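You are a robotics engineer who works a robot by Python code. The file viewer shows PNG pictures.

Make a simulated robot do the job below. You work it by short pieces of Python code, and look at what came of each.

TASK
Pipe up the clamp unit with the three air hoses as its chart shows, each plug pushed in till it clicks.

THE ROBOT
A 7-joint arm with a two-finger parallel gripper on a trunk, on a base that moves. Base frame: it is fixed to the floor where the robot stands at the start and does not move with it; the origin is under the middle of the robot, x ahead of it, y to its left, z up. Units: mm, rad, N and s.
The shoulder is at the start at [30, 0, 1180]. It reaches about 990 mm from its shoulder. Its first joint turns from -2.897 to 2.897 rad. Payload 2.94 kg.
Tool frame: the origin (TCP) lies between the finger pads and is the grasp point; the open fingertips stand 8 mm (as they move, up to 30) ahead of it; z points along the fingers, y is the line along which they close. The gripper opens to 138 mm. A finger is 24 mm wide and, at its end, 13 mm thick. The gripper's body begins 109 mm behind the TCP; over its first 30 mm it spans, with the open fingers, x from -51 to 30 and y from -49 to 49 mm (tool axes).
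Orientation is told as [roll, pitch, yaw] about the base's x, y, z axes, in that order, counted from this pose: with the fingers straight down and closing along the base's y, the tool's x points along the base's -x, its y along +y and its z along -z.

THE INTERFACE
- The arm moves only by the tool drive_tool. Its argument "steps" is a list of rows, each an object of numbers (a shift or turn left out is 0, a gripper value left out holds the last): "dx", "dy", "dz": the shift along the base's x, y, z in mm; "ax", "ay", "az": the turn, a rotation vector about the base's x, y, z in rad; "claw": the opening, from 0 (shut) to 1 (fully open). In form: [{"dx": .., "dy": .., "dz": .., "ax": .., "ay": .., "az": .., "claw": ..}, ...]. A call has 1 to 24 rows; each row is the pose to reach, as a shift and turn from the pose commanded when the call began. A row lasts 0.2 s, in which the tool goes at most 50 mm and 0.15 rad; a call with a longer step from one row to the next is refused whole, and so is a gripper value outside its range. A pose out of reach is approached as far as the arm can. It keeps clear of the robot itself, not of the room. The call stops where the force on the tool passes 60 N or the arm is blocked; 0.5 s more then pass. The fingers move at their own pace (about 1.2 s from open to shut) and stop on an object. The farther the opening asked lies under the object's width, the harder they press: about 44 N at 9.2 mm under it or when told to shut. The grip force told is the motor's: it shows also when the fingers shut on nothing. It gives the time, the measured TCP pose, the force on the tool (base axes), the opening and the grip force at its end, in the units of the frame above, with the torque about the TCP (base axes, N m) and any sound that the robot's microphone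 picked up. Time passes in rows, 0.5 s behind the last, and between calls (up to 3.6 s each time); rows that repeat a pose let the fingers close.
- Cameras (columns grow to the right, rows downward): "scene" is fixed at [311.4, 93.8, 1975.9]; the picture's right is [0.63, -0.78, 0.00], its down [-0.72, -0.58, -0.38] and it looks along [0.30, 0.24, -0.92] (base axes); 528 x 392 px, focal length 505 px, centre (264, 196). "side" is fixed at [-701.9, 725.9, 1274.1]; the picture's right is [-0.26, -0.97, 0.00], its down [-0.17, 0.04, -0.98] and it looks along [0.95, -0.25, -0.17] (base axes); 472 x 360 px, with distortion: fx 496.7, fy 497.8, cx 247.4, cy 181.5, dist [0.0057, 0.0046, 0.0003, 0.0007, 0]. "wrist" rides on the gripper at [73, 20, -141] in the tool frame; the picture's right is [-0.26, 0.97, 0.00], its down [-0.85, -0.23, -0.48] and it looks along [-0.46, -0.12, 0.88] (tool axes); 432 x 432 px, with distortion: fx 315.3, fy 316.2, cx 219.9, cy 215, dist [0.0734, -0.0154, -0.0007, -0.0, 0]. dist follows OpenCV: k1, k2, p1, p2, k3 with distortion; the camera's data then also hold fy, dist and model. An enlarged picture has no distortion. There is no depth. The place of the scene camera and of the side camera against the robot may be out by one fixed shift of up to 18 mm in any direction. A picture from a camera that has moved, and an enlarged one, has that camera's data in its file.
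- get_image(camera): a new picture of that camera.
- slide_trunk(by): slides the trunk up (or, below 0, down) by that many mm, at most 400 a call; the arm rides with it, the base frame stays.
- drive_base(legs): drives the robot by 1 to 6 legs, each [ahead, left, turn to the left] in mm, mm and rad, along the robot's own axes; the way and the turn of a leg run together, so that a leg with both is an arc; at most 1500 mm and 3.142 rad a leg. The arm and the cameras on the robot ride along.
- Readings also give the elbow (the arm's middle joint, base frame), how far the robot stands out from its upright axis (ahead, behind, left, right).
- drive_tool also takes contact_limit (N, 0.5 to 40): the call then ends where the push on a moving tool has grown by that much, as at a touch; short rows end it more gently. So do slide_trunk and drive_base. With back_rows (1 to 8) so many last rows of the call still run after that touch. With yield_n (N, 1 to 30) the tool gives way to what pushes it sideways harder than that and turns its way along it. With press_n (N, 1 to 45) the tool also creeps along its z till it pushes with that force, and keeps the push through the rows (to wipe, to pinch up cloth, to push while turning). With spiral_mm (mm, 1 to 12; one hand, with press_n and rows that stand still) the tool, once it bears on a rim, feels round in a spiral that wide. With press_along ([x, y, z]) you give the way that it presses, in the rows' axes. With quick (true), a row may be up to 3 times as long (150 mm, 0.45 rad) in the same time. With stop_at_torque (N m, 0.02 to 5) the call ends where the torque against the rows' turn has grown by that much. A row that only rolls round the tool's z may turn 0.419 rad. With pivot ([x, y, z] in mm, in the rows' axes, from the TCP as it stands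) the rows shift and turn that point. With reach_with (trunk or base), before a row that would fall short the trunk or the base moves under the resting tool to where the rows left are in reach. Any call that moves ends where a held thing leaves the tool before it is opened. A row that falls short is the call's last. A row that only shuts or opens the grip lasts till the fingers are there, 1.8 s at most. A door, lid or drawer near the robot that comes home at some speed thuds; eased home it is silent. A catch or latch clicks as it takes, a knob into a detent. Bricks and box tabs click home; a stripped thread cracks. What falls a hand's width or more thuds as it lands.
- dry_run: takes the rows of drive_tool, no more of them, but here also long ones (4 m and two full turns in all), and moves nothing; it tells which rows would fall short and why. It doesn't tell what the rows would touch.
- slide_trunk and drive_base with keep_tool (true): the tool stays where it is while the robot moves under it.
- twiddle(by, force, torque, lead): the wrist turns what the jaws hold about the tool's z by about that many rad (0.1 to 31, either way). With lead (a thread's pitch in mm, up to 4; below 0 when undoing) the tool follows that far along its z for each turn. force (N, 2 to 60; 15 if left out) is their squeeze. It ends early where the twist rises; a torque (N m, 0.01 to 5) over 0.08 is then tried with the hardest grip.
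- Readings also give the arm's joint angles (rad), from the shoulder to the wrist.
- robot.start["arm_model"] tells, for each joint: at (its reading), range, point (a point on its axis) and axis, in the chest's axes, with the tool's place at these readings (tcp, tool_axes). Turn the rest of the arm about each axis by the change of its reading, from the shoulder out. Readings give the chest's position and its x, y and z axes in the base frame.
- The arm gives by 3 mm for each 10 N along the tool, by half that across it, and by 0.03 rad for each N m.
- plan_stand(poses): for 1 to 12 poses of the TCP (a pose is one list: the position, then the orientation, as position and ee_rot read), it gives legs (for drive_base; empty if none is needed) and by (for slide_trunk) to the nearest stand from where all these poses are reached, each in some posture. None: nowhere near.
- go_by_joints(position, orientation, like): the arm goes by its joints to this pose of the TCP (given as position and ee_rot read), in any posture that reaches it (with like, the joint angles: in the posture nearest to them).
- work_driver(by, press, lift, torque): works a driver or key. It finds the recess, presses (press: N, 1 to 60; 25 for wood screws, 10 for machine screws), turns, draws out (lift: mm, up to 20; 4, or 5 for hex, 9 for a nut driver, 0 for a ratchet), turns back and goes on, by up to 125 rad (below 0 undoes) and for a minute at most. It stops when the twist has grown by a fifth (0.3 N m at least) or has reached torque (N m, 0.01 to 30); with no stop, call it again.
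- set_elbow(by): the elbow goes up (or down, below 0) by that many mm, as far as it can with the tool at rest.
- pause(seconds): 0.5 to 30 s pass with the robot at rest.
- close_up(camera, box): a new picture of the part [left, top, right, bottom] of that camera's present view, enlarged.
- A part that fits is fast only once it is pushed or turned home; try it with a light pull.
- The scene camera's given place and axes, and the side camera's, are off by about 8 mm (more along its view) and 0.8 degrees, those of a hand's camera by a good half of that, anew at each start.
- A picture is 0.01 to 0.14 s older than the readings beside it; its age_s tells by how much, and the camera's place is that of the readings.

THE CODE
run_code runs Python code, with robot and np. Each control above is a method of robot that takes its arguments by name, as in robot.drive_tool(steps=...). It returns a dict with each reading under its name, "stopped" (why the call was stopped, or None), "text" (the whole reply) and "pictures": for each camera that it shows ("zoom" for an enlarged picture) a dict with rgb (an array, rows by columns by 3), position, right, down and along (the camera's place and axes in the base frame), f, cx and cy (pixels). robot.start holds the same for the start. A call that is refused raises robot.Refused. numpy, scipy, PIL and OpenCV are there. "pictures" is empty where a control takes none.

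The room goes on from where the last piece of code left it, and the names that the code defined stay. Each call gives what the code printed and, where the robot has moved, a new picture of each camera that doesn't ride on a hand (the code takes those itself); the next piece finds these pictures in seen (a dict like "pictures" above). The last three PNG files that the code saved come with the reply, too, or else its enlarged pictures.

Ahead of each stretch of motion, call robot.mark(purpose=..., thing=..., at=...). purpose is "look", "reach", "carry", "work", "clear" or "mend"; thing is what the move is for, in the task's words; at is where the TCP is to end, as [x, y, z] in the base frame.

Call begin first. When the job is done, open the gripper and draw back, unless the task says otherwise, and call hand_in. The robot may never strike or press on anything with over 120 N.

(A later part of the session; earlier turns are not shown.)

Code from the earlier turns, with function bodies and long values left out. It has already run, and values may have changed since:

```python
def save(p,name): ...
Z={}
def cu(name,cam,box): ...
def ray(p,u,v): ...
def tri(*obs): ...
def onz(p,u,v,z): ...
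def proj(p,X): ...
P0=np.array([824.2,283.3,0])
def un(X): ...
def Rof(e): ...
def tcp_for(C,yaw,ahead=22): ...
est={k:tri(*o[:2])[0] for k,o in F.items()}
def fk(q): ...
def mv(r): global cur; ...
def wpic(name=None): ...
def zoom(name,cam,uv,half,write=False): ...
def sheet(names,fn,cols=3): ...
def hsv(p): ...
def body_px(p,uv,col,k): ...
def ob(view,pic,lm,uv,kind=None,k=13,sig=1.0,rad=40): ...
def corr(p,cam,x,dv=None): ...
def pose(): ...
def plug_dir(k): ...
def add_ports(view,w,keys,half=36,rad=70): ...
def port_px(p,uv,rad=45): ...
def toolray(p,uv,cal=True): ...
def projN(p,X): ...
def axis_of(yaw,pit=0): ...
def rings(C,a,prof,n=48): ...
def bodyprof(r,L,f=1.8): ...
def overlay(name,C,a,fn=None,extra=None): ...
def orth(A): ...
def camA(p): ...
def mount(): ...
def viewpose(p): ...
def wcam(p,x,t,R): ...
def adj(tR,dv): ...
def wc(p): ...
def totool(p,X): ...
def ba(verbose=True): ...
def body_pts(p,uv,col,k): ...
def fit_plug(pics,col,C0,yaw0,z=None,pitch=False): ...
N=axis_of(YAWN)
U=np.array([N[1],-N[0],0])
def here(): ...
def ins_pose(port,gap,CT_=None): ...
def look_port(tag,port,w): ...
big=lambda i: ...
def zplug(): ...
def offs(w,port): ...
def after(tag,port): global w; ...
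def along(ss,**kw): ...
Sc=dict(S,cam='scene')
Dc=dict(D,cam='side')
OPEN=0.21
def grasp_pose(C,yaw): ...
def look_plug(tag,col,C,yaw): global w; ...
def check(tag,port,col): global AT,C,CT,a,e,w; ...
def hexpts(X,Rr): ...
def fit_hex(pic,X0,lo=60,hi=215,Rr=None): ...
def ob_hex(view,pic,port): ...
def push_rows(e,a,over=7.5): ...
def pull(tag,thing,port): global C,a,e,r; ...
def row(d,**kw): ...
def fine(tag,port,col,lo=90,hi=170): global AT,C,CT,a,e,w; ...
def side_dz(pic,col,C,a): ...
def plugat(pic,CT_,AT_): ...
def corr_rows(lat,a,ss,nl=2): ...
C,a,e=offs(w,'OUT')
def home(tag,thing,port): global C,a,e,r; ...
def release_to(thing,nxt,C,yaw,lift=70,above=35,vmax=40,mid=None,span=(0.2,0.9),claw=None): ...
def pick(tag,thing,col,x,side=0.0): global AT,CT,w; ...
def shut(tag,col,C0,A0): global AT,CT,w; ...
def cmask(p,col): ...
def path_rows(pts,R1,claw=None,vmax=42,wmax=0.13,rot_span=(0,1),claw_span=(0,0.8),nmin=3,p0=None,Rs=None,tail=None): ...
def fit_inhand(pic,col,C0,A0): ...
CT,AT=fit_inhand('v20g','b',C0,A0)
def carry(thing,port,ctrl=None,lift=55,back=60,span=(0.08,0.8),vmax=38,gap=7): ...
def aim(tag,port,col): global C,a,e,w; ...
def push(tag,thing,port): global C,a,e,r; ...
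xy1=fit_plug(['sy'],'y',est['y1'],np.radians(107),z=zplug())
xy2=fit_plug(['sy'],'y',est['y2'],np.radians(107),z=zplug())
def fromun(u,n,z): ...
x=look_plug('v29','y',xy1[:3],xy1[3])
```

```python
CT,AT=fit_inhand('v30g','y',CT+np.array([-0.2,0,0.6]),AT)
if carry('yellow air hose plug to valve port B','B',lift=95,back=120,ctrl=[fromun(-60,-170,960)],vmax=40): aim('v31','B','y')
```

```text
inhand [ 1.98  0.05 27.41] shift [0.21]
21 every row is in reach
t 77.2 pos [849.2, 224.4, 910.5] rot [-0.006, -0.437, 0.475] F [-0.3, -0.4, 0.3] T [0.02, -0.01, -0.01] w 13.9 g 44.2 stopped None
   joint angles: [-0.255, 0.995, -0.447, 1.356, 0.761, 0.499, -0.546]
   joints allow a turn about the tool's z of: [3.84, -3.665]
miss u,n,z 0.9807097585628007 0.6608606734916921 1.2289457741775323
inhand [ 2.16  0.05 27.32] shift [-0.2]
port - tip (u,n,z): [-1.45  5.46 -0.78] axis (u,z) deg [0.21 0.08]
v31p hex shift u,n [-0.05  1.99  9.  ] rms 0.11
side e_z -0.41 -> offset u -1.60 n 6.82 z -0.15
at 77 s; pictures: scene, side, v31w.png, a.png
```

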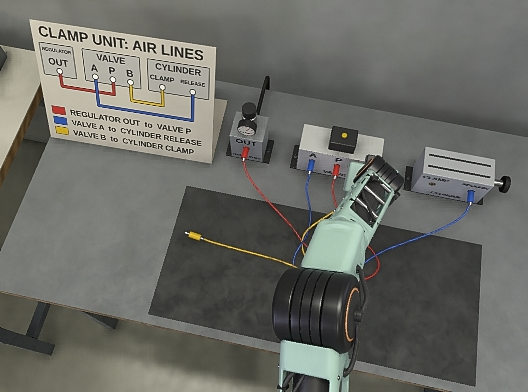

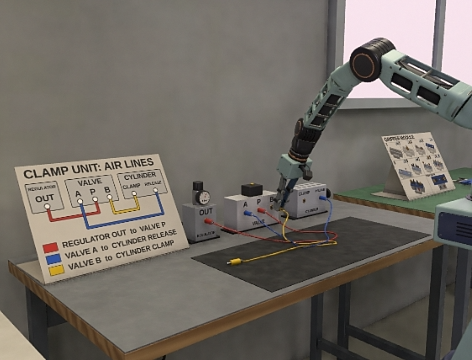

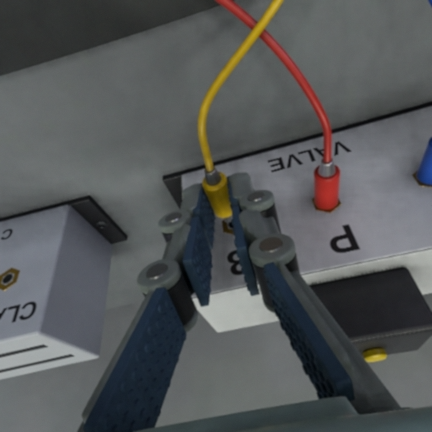

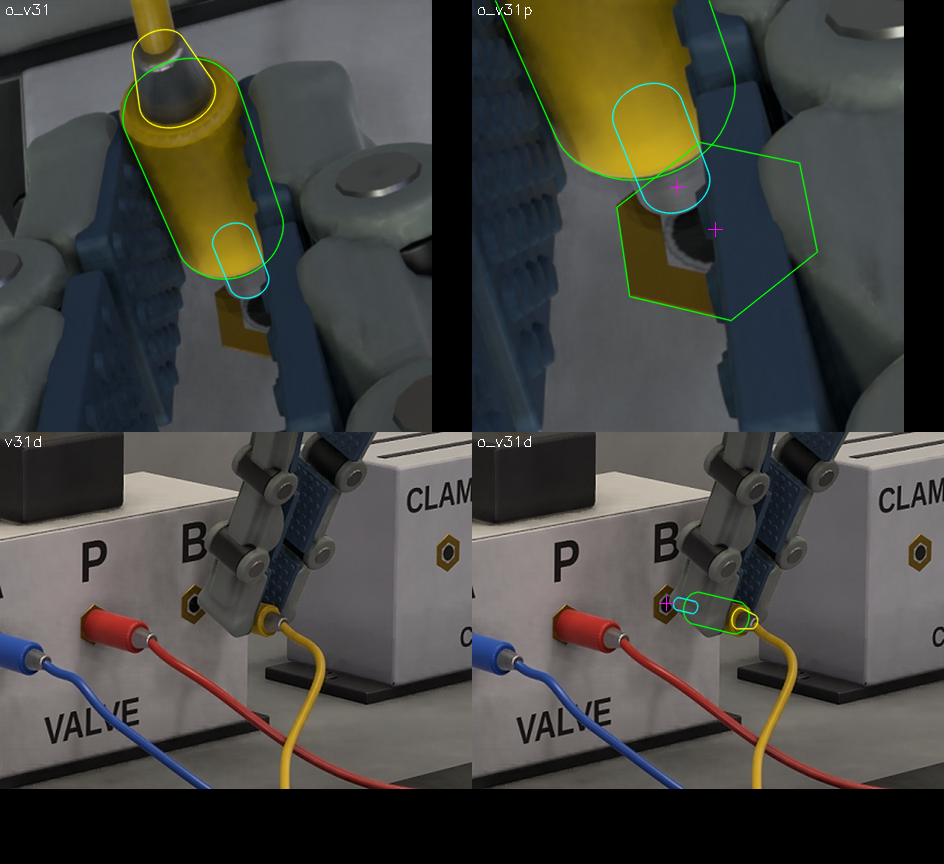

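```python
e=e-0.3*U
if push('v32','yellow plug into valve port B','B'): pull('v33','yellow plug in valve port B','B')
```

```text
t 79.5 pos [864.7, 233.3, 909.7] rot [-0.002, -0.421, 0.481] F [-13.8, -6.6, 4.0] T [-0.15, 0.28, 0.0] w 13.9 g 44.0 stopped None
   joint angles: [-0.246, 1.056, -0.471, 1.232, 0.735, 0.579, -0.49]
   joints allow a turn about the tool's z of: [3.665, -3.491]
   heard: snap
port - tip (u,n,z): [ -0.1  -11.55   0.24] axis (u,z) deg [-0.27 -0.8 ]
force u,n,z -0.45114689480814313 -15.290404392275077 4.0
t 80.5 pos [863.7, 234.9, 909.7] rot [-0.002, -0.443, 0.483] F [7.2, 4.2, -1.0] T [0.09, -0.18, -0.03] w 13.9 g 43.6 stopped None
   joint angles: [-0.258, 1.038, -0.475, 1.281, 0.787, 0.534, -0.545]
   joints allow a turn about the tool's z of: [3.665, -3.665]
port - tip (u,n,z): [  1.59 -11.3   -0.09] axis (u,z) deg [-0.32  0.49]
force u,n,z -0.4371798053980043 8.323993862188521 -1.0
at 81 s; pictures: scene, side, v32w.png, v33w.png, a.png
```

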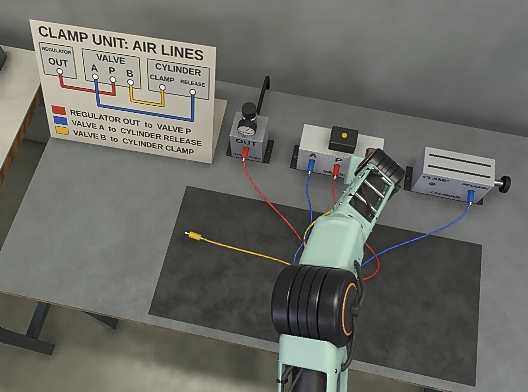

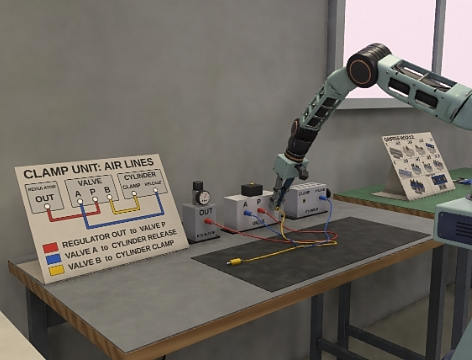

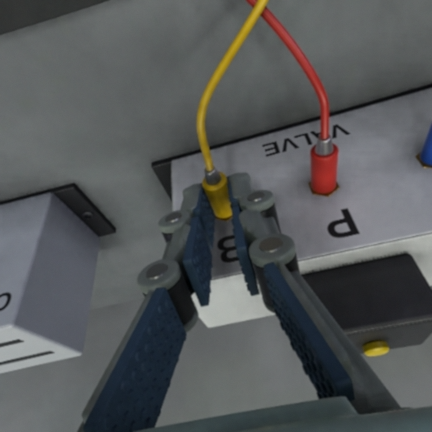

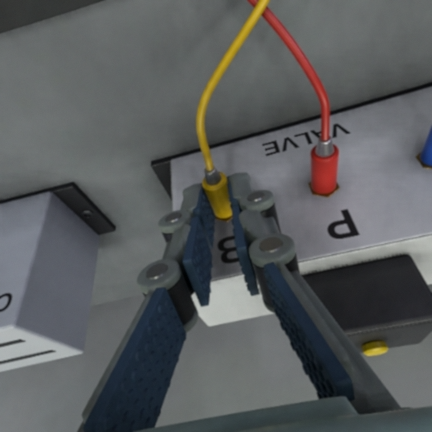

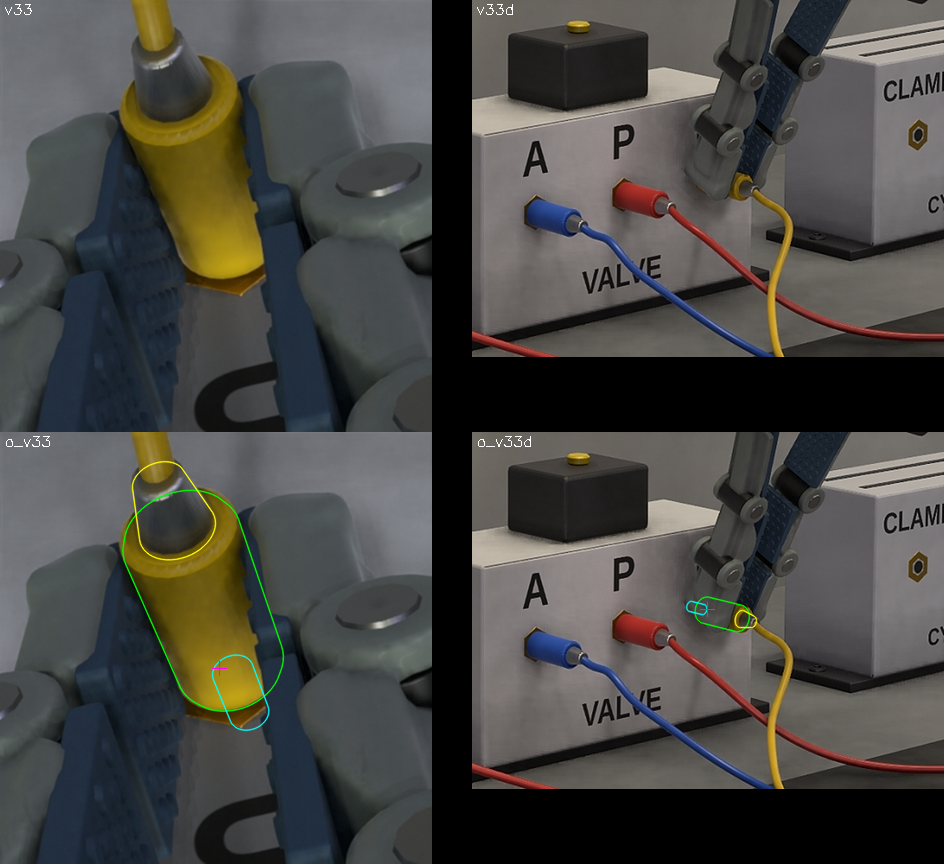

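```python
zoom('sy2','scene',(194,236),44); xy2=fit_plug(['sy2'],'y',xy2[:3],xy2[3],z=zplug())
release_to('yellow plug in valve port B','yellow air hose, second plug',xy2[:3],xy2[3],lift=80,above=28,vmax=44,mid=[fromun(0,-120,985)],span=(0.15,0.88))
x=look_plug('v34','y',xy2[:3],xy2[3])
```

```text
plug [522.49 455.52 828.18] yaw 108.7 pitch -0.0 rms 0.03
t 81.7 pos [861.1, 232.0, 910.6] rot [-0.002, -0.443, 0.483] F [0.3, -0.4, -0.4] T [0.02, -0.02, -0.01] w 28.5 g 0.0 stopped None
   mean force: [0.4, 0.08, -0.53]
   joint angles: [-0.258, 1.037, -0.475, 1.281, 0.785, 0.536, -0.545]
   joints allow a turn about the tool's z of: [3.665, -3.491]
20 every row is in reach
t 86.0 pos [526.1, 446.6, 879.5] rot [0.006, -0.43, 1.888] F [-0.1, 0.7, -0.5] T [0.0, 0.0, 0.02] w 28.5 g 0.1 stopped None
   joint angles: [-0.346, 0.908, 0.098, 1.553, 0.597, 0.538, -1.527]
   joints allow a turn about the tool's z of: [4.887, -2.618]
miss [ 0.21  1.17 -2.34]
plug [521.91 455.59 828.18] yaw 109.6 pitch 0.0 rms 0.08
plug [522.42 453.09 830.49] yaw 109.6 pitch 0.0 rms 0.06
at 86 s; pictures: scene, side, v34w.png, a.png
```

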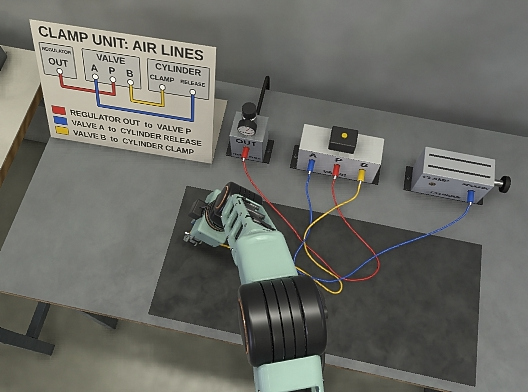

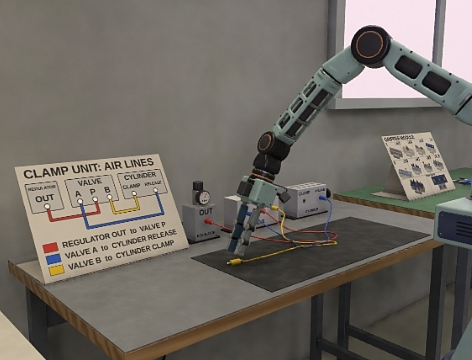

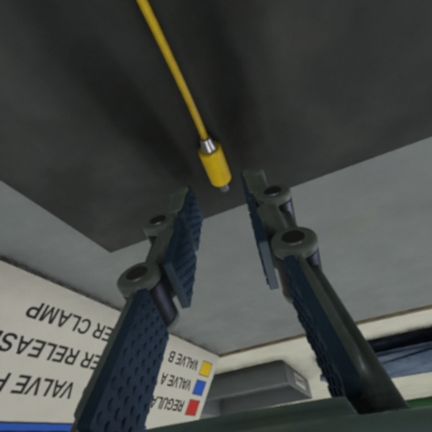

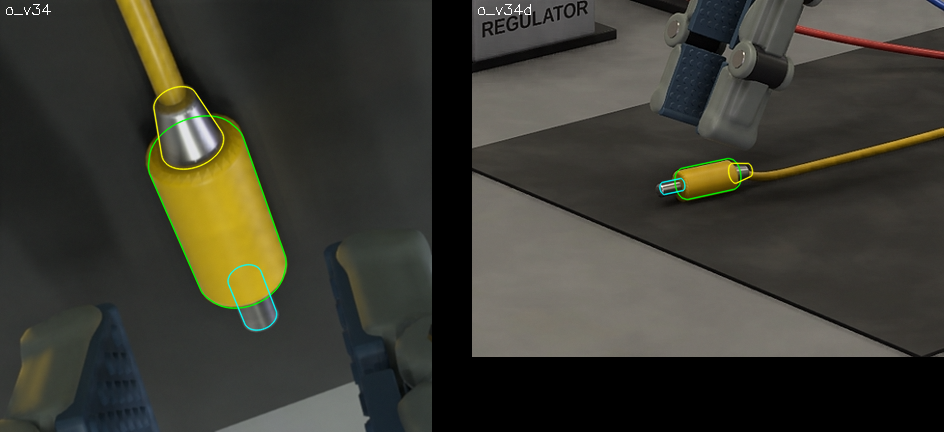

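```python
pick('v35','yellow air hose, second plug','y',x)
zoom('sx','scene',(330,245),70,True)
```

```text
t 87.1 pos [527.1, 445.0, 854.3] rot [0.0, -0.431, 1.914] F [-1.0, 0.0, 0.2] T [0.02, -0.01, 0.01] w 28.5 g 0.0 stopped None
   joint angles: [-0.321, 0.962, 0.126, 1.541, 0.593, 0.503, -1.574]
   joints allow a turn about the tool's z of: [4.887, -2.618]
plug [522.58 455.21 828.18] yaw 109.7 pitch 0.0 rms 0.05
plug [522.57 455.27 828.14] yaw 109.7 pitch 0.0 rms 0.05
plug in tool [ 0.53 -0.52 28.46] [-0.91  0.    0.42] TCP z 854.2546704167227
t 88.1 pos [527.2, 444.8, 854.2] rot [0.0, -0.431, 1.914] F [0.3, 0.0, 0.6] T [-0.01, 0.0, -0.02] w 13.6 g 43.7 stopped None
   mean force: [0.24, 0.23, 0.02]
   joint angles: [-0.321, 0.962, 0.126, 1.543, 0.593, 0.501, -1.574]
   joints allow a turn about the tool's z of: [4.887, -2.618]
inhand [ 0.29  0.05 28.57] shift [0.26]
at 88 s; pictures: scene, side, v35gw.png, a.png, sx.png
```

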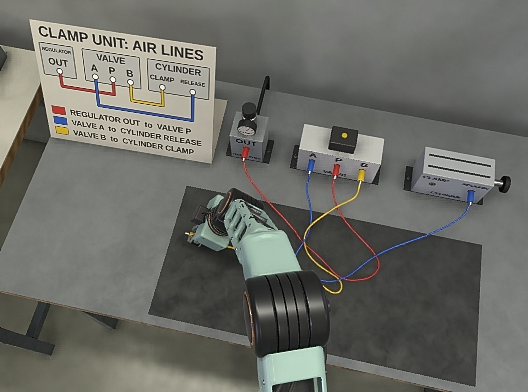

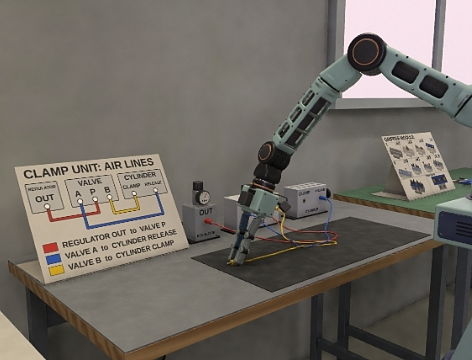

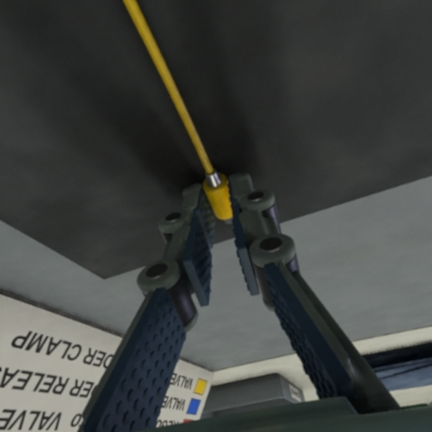

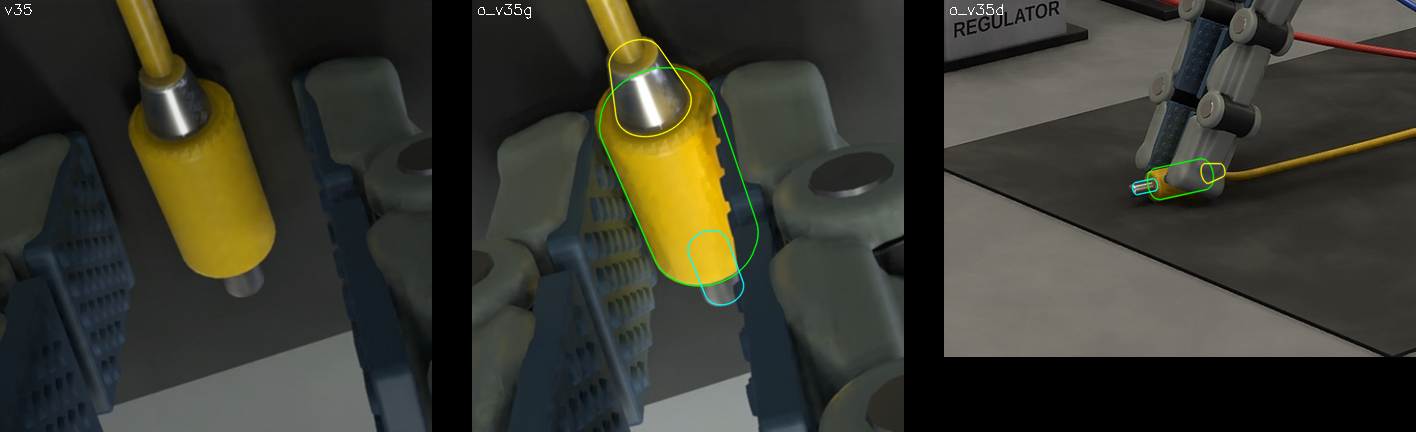

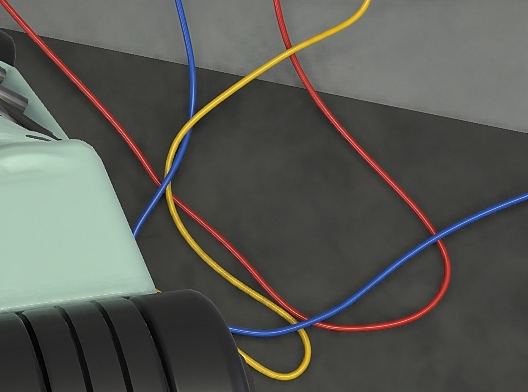

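```python
if carry('yellow air hose plug to cylinder CLAMP','CLAMP',lift=100,back=110,ctrl=[fromun(0,-210,965)],vmax=46): aim('v36','CLAMP','y')
```

```text
22 every row is in reach
t 93.0 pos [921.2, 79.1, 909.1] rot [-0.003, -0.432, 0.476] F [0.0, -0.4, 0.4] T [0.02, -0.02, 0.02] w 13.6 g 43.5 stopped None
   joint angles: [0.047, 1.054, -0.426, 1.218, 0.836, 0.62, -0.827]
   joints allow a turn about the tool's z of: [4.014, -3.142]
miss u,n,z -2.057639777325734 -0.11871393273415294 -0.5095780496548059
inhand [ 0.41  0.05 28.51] shift [-0.13]
port - tip (u,n,z): [ 1.41  6.76 -0.  ] axis (u,z) deg [0.11 0.07]
v36p hex shift u,n [-0.73  1.12  9.  ] rms 0.02
side e_z -0.42 -> offset u 0.69 n 8.16 z -0.03
at 93 s; pictures: scene, side, v36w.png, a.png
```

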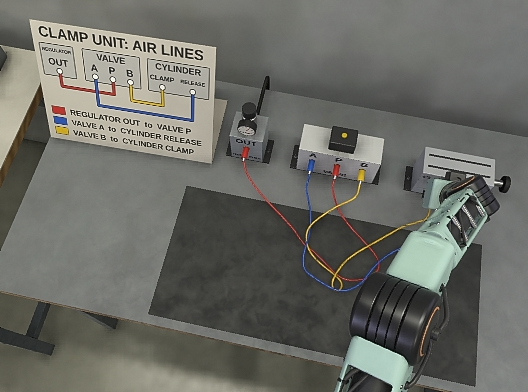

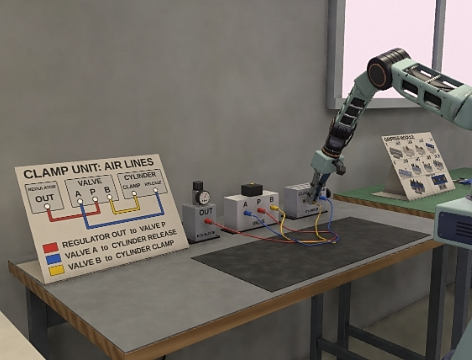

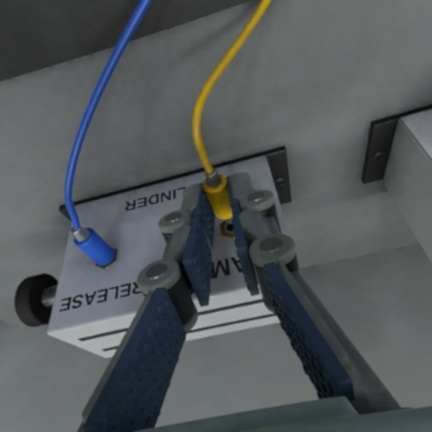

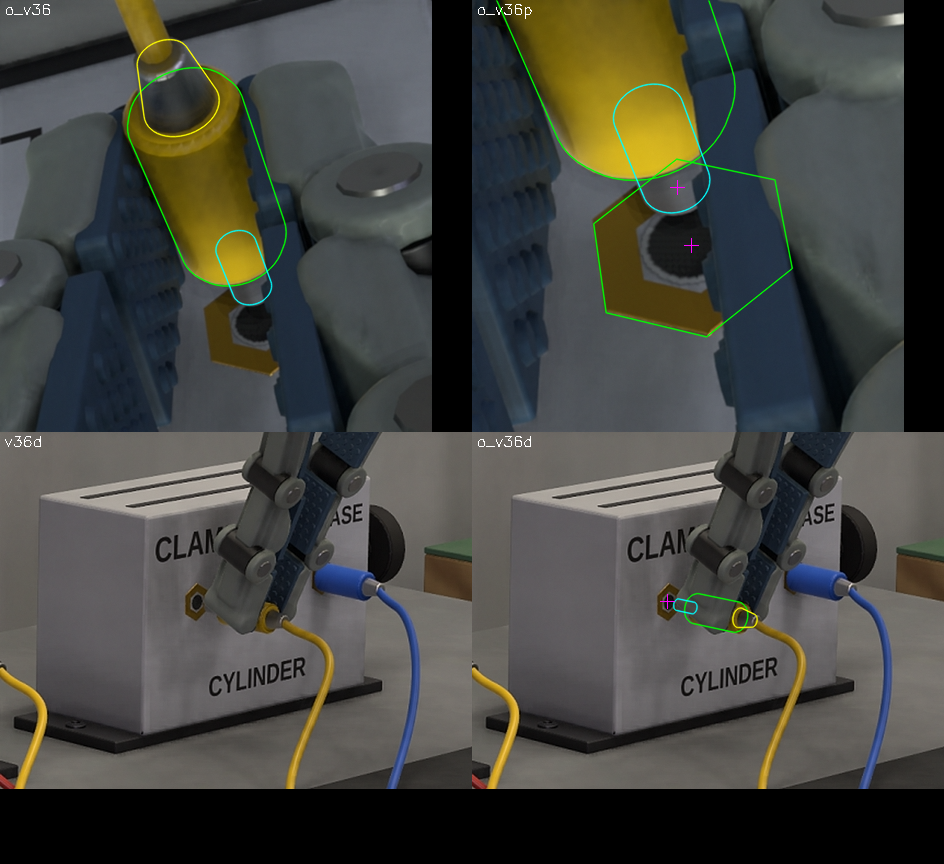

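```python
if push('v37','yellow plug into cylinder CLAMP','CLAMP'): pull('v38','yellow plug in cylinder CLAMP','CLAMP')
```

```text
t 95.2 pos [939.7, 85.6, 910.6] rot [0.003, -0.417, 0.475] F [-15.6, -5.0, 3.6] T [-0.04, 0.31, 0.04] w 13.6 g 43.9 stopped None
   joint angles: [0.051, 1.126, -0.456, 1.072, 0.801, 0.703, -0.742]
   joints allow a turn about the tool's z of: [3.84, -3.142]
   heard: snap
port - tip (u,n,z): [  0.11 -12.26  -0.51] axis (u,z) deg [ 0.01 -0.83]
force u,n,z -2.697747368395843 -16.158036982762273 3.6
t 96.3 pos [939.2, 85.7, 910.6] rot [-0.004, -0.44, 0.474] F [6.2, 3.9, -1.4] T [0.06, -0.13, 0.02] w 13.6 g 43.5 stopped None
   joint angles: [0.052, 1.096, -0.433, 1.131, 0.819, 0.648, -0.782]
   joints allow a turn about the tool's z of: [3.84, -3.142]
port - tip (u,n,z): [ -0.12 -12.2   -0.45] axis (u,z) deg [0.16 0.5 ]
force u,n,z -0.6283485780692402 7.297614546167697 -1.4
at 96 s; pictures: scene, side, v37w.png, v38w.png, a.png
```

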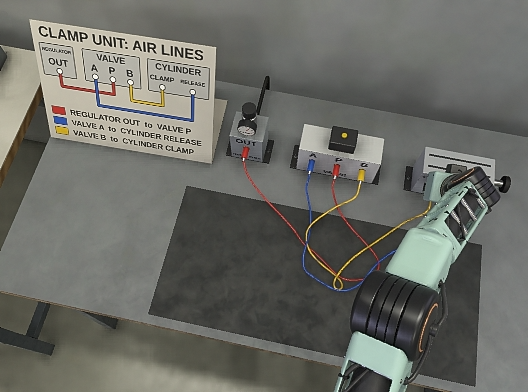

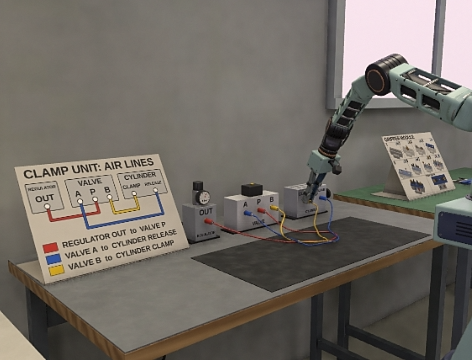

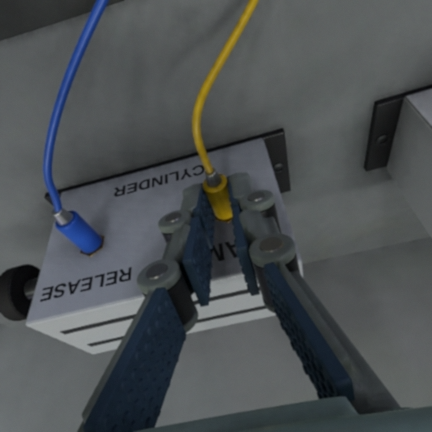

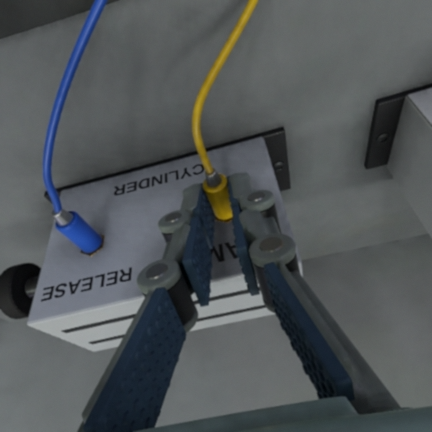

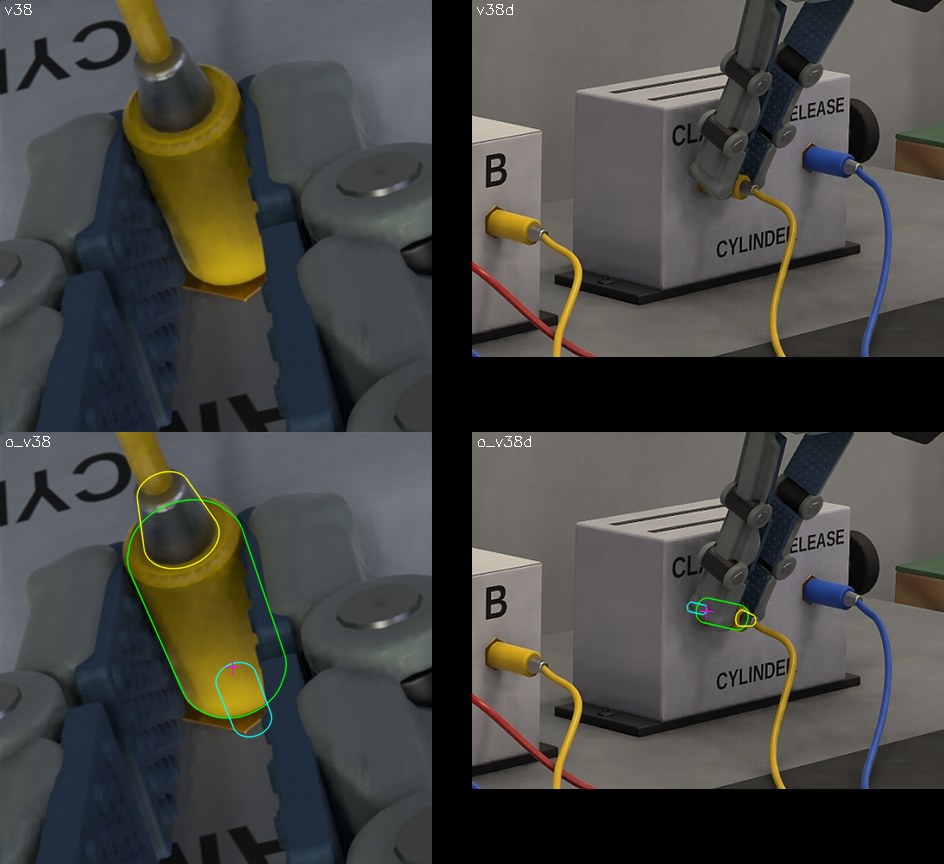

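```python
t0,Rs=here(); goal=t0-170*N+[0,0,190]
robot.mark(purpose='clear',thing='yellow plug in cylinder CLAMP',at=[float(v) for v in goal])
mv(robot.drive_tool(steps=[dict(claw=OPEN)]))
rows=path_rows([t0+[0,0,90]-25*N,goal],Rs,claw=1.0,claw_span=(0.35,1.0),vmax=36,p0=t0,Rs=Rs)
mv(robot.drive_tool(steps=rows))
zoom('f1','side',(232,212),42); zoom('f2','side',(305,203),42); zoom('f3','scene',(305,165),75); zoom('f4','scene',(450,185),55); zoom('f5','scene',(350,230),140); wpic('f6')
sheet(['f1','f2','f6','f3','f4','f5'],'a.png',3)
```

```text
t 98.2 pos [939.3, 85.6, 910.6] rot [-0.005, -0.442, 0.476] F [0.2, -0.1, -0.4] T [0.04, -0.02, 0.03] w 28.4 g 0.1 stopped None
   mean force: [0.13, 0.41, -0.22]
   joint angles: [0.054, 1.1, -0.431, 1.126, 0.819, 0.648, -0.78]
   joints allow a turn about the tool's z of: [3.84, -3.142]
t 100.5 pos [783.5, 5.8, 1099.8] rot [-0.008, -0.432, 0.48] F [-1.2, 0.3, 0.0] T [0.0, -0.02, -0.01] w 137.8 g 0.0 stopped None
   joint angles: [-0.068, 0.415, -0.562, 1.772, 0.628, 0.696, -0.857]
   joints allow a turn about the tool's z of: [4.189, -3.491]
at 101 s; pictures: scene, side, f6.png, a.png
```

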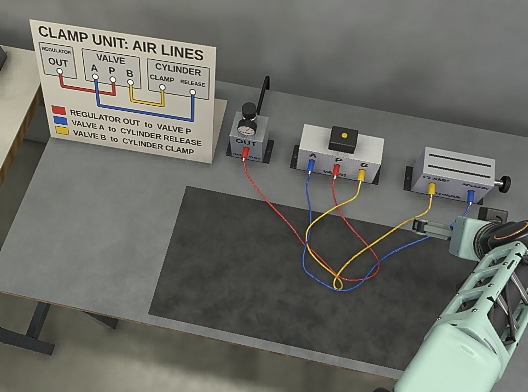

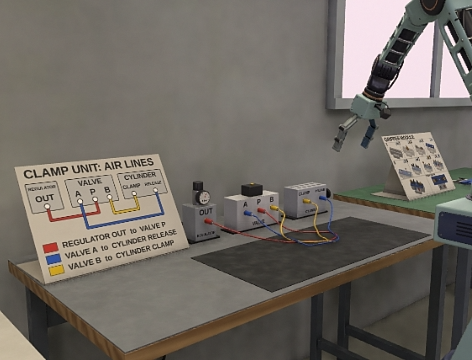

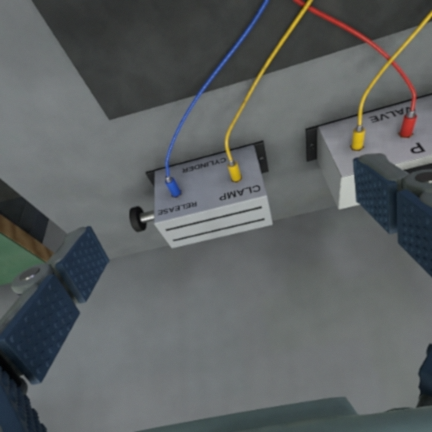

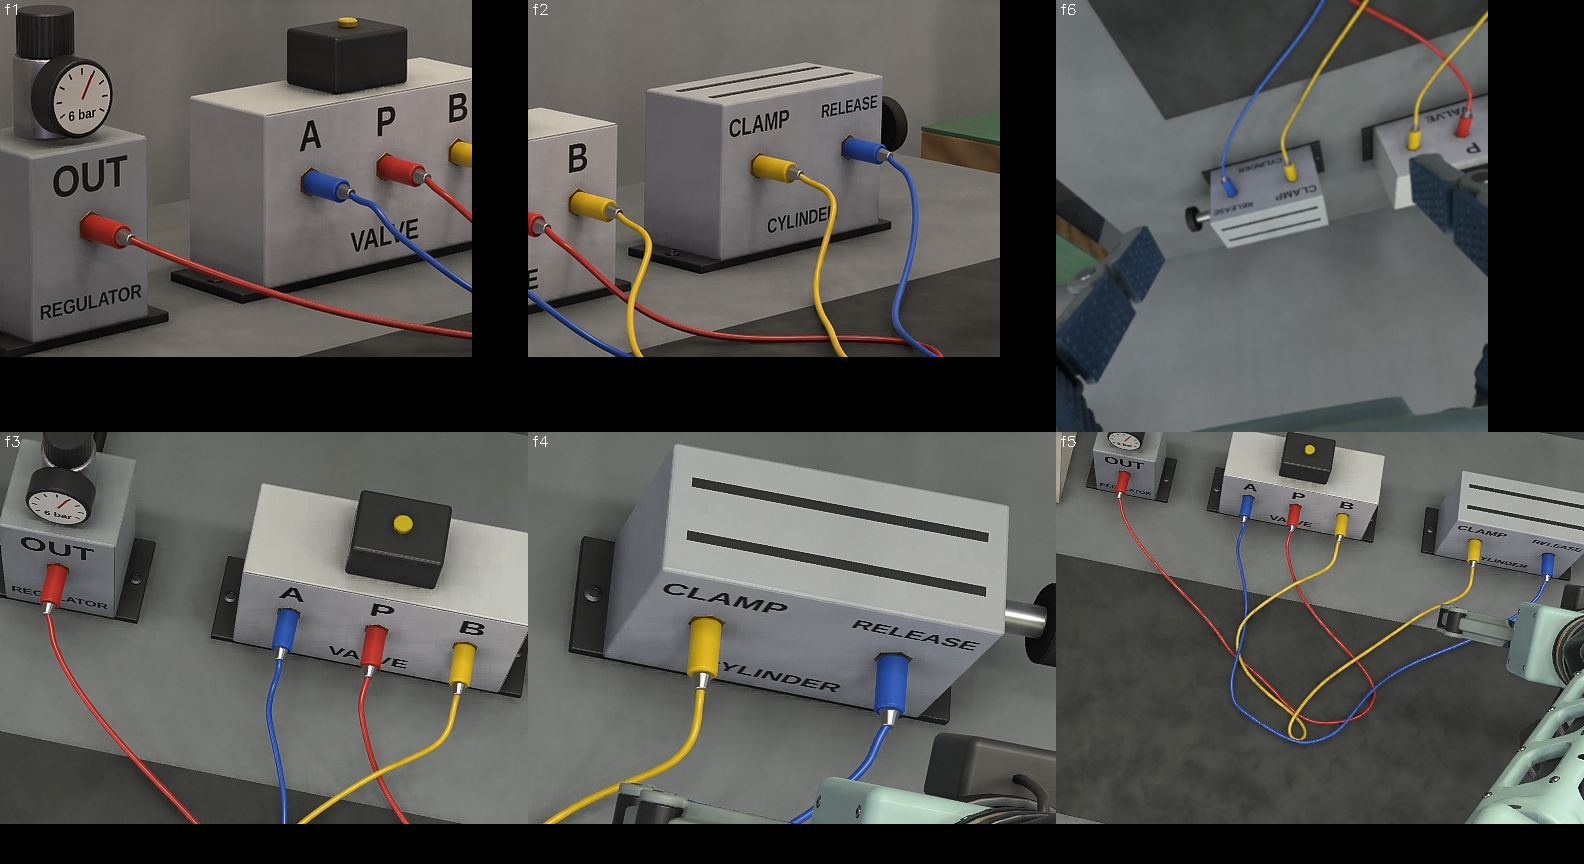

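```python
zoom('k1','scene',(338,278),30); X=onz(wc(Sc),338,285,828); zoom('k2','side',proj(wc(Dc),X),30); print(un(X))
sheet(['k1','k2'],'a.png',2)
```

```text
[  54.98 -233.41  828.  ]
at 101 s; pictures: a.png
```

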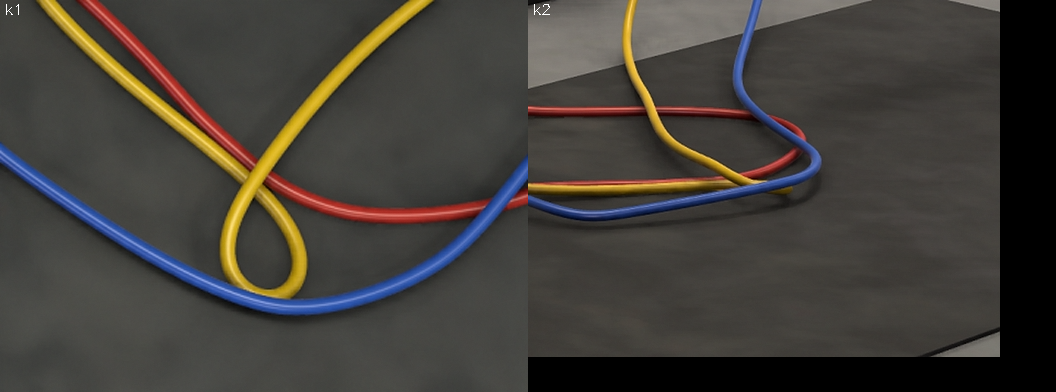

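Request:
hand_in()

```text
Handed in.
```

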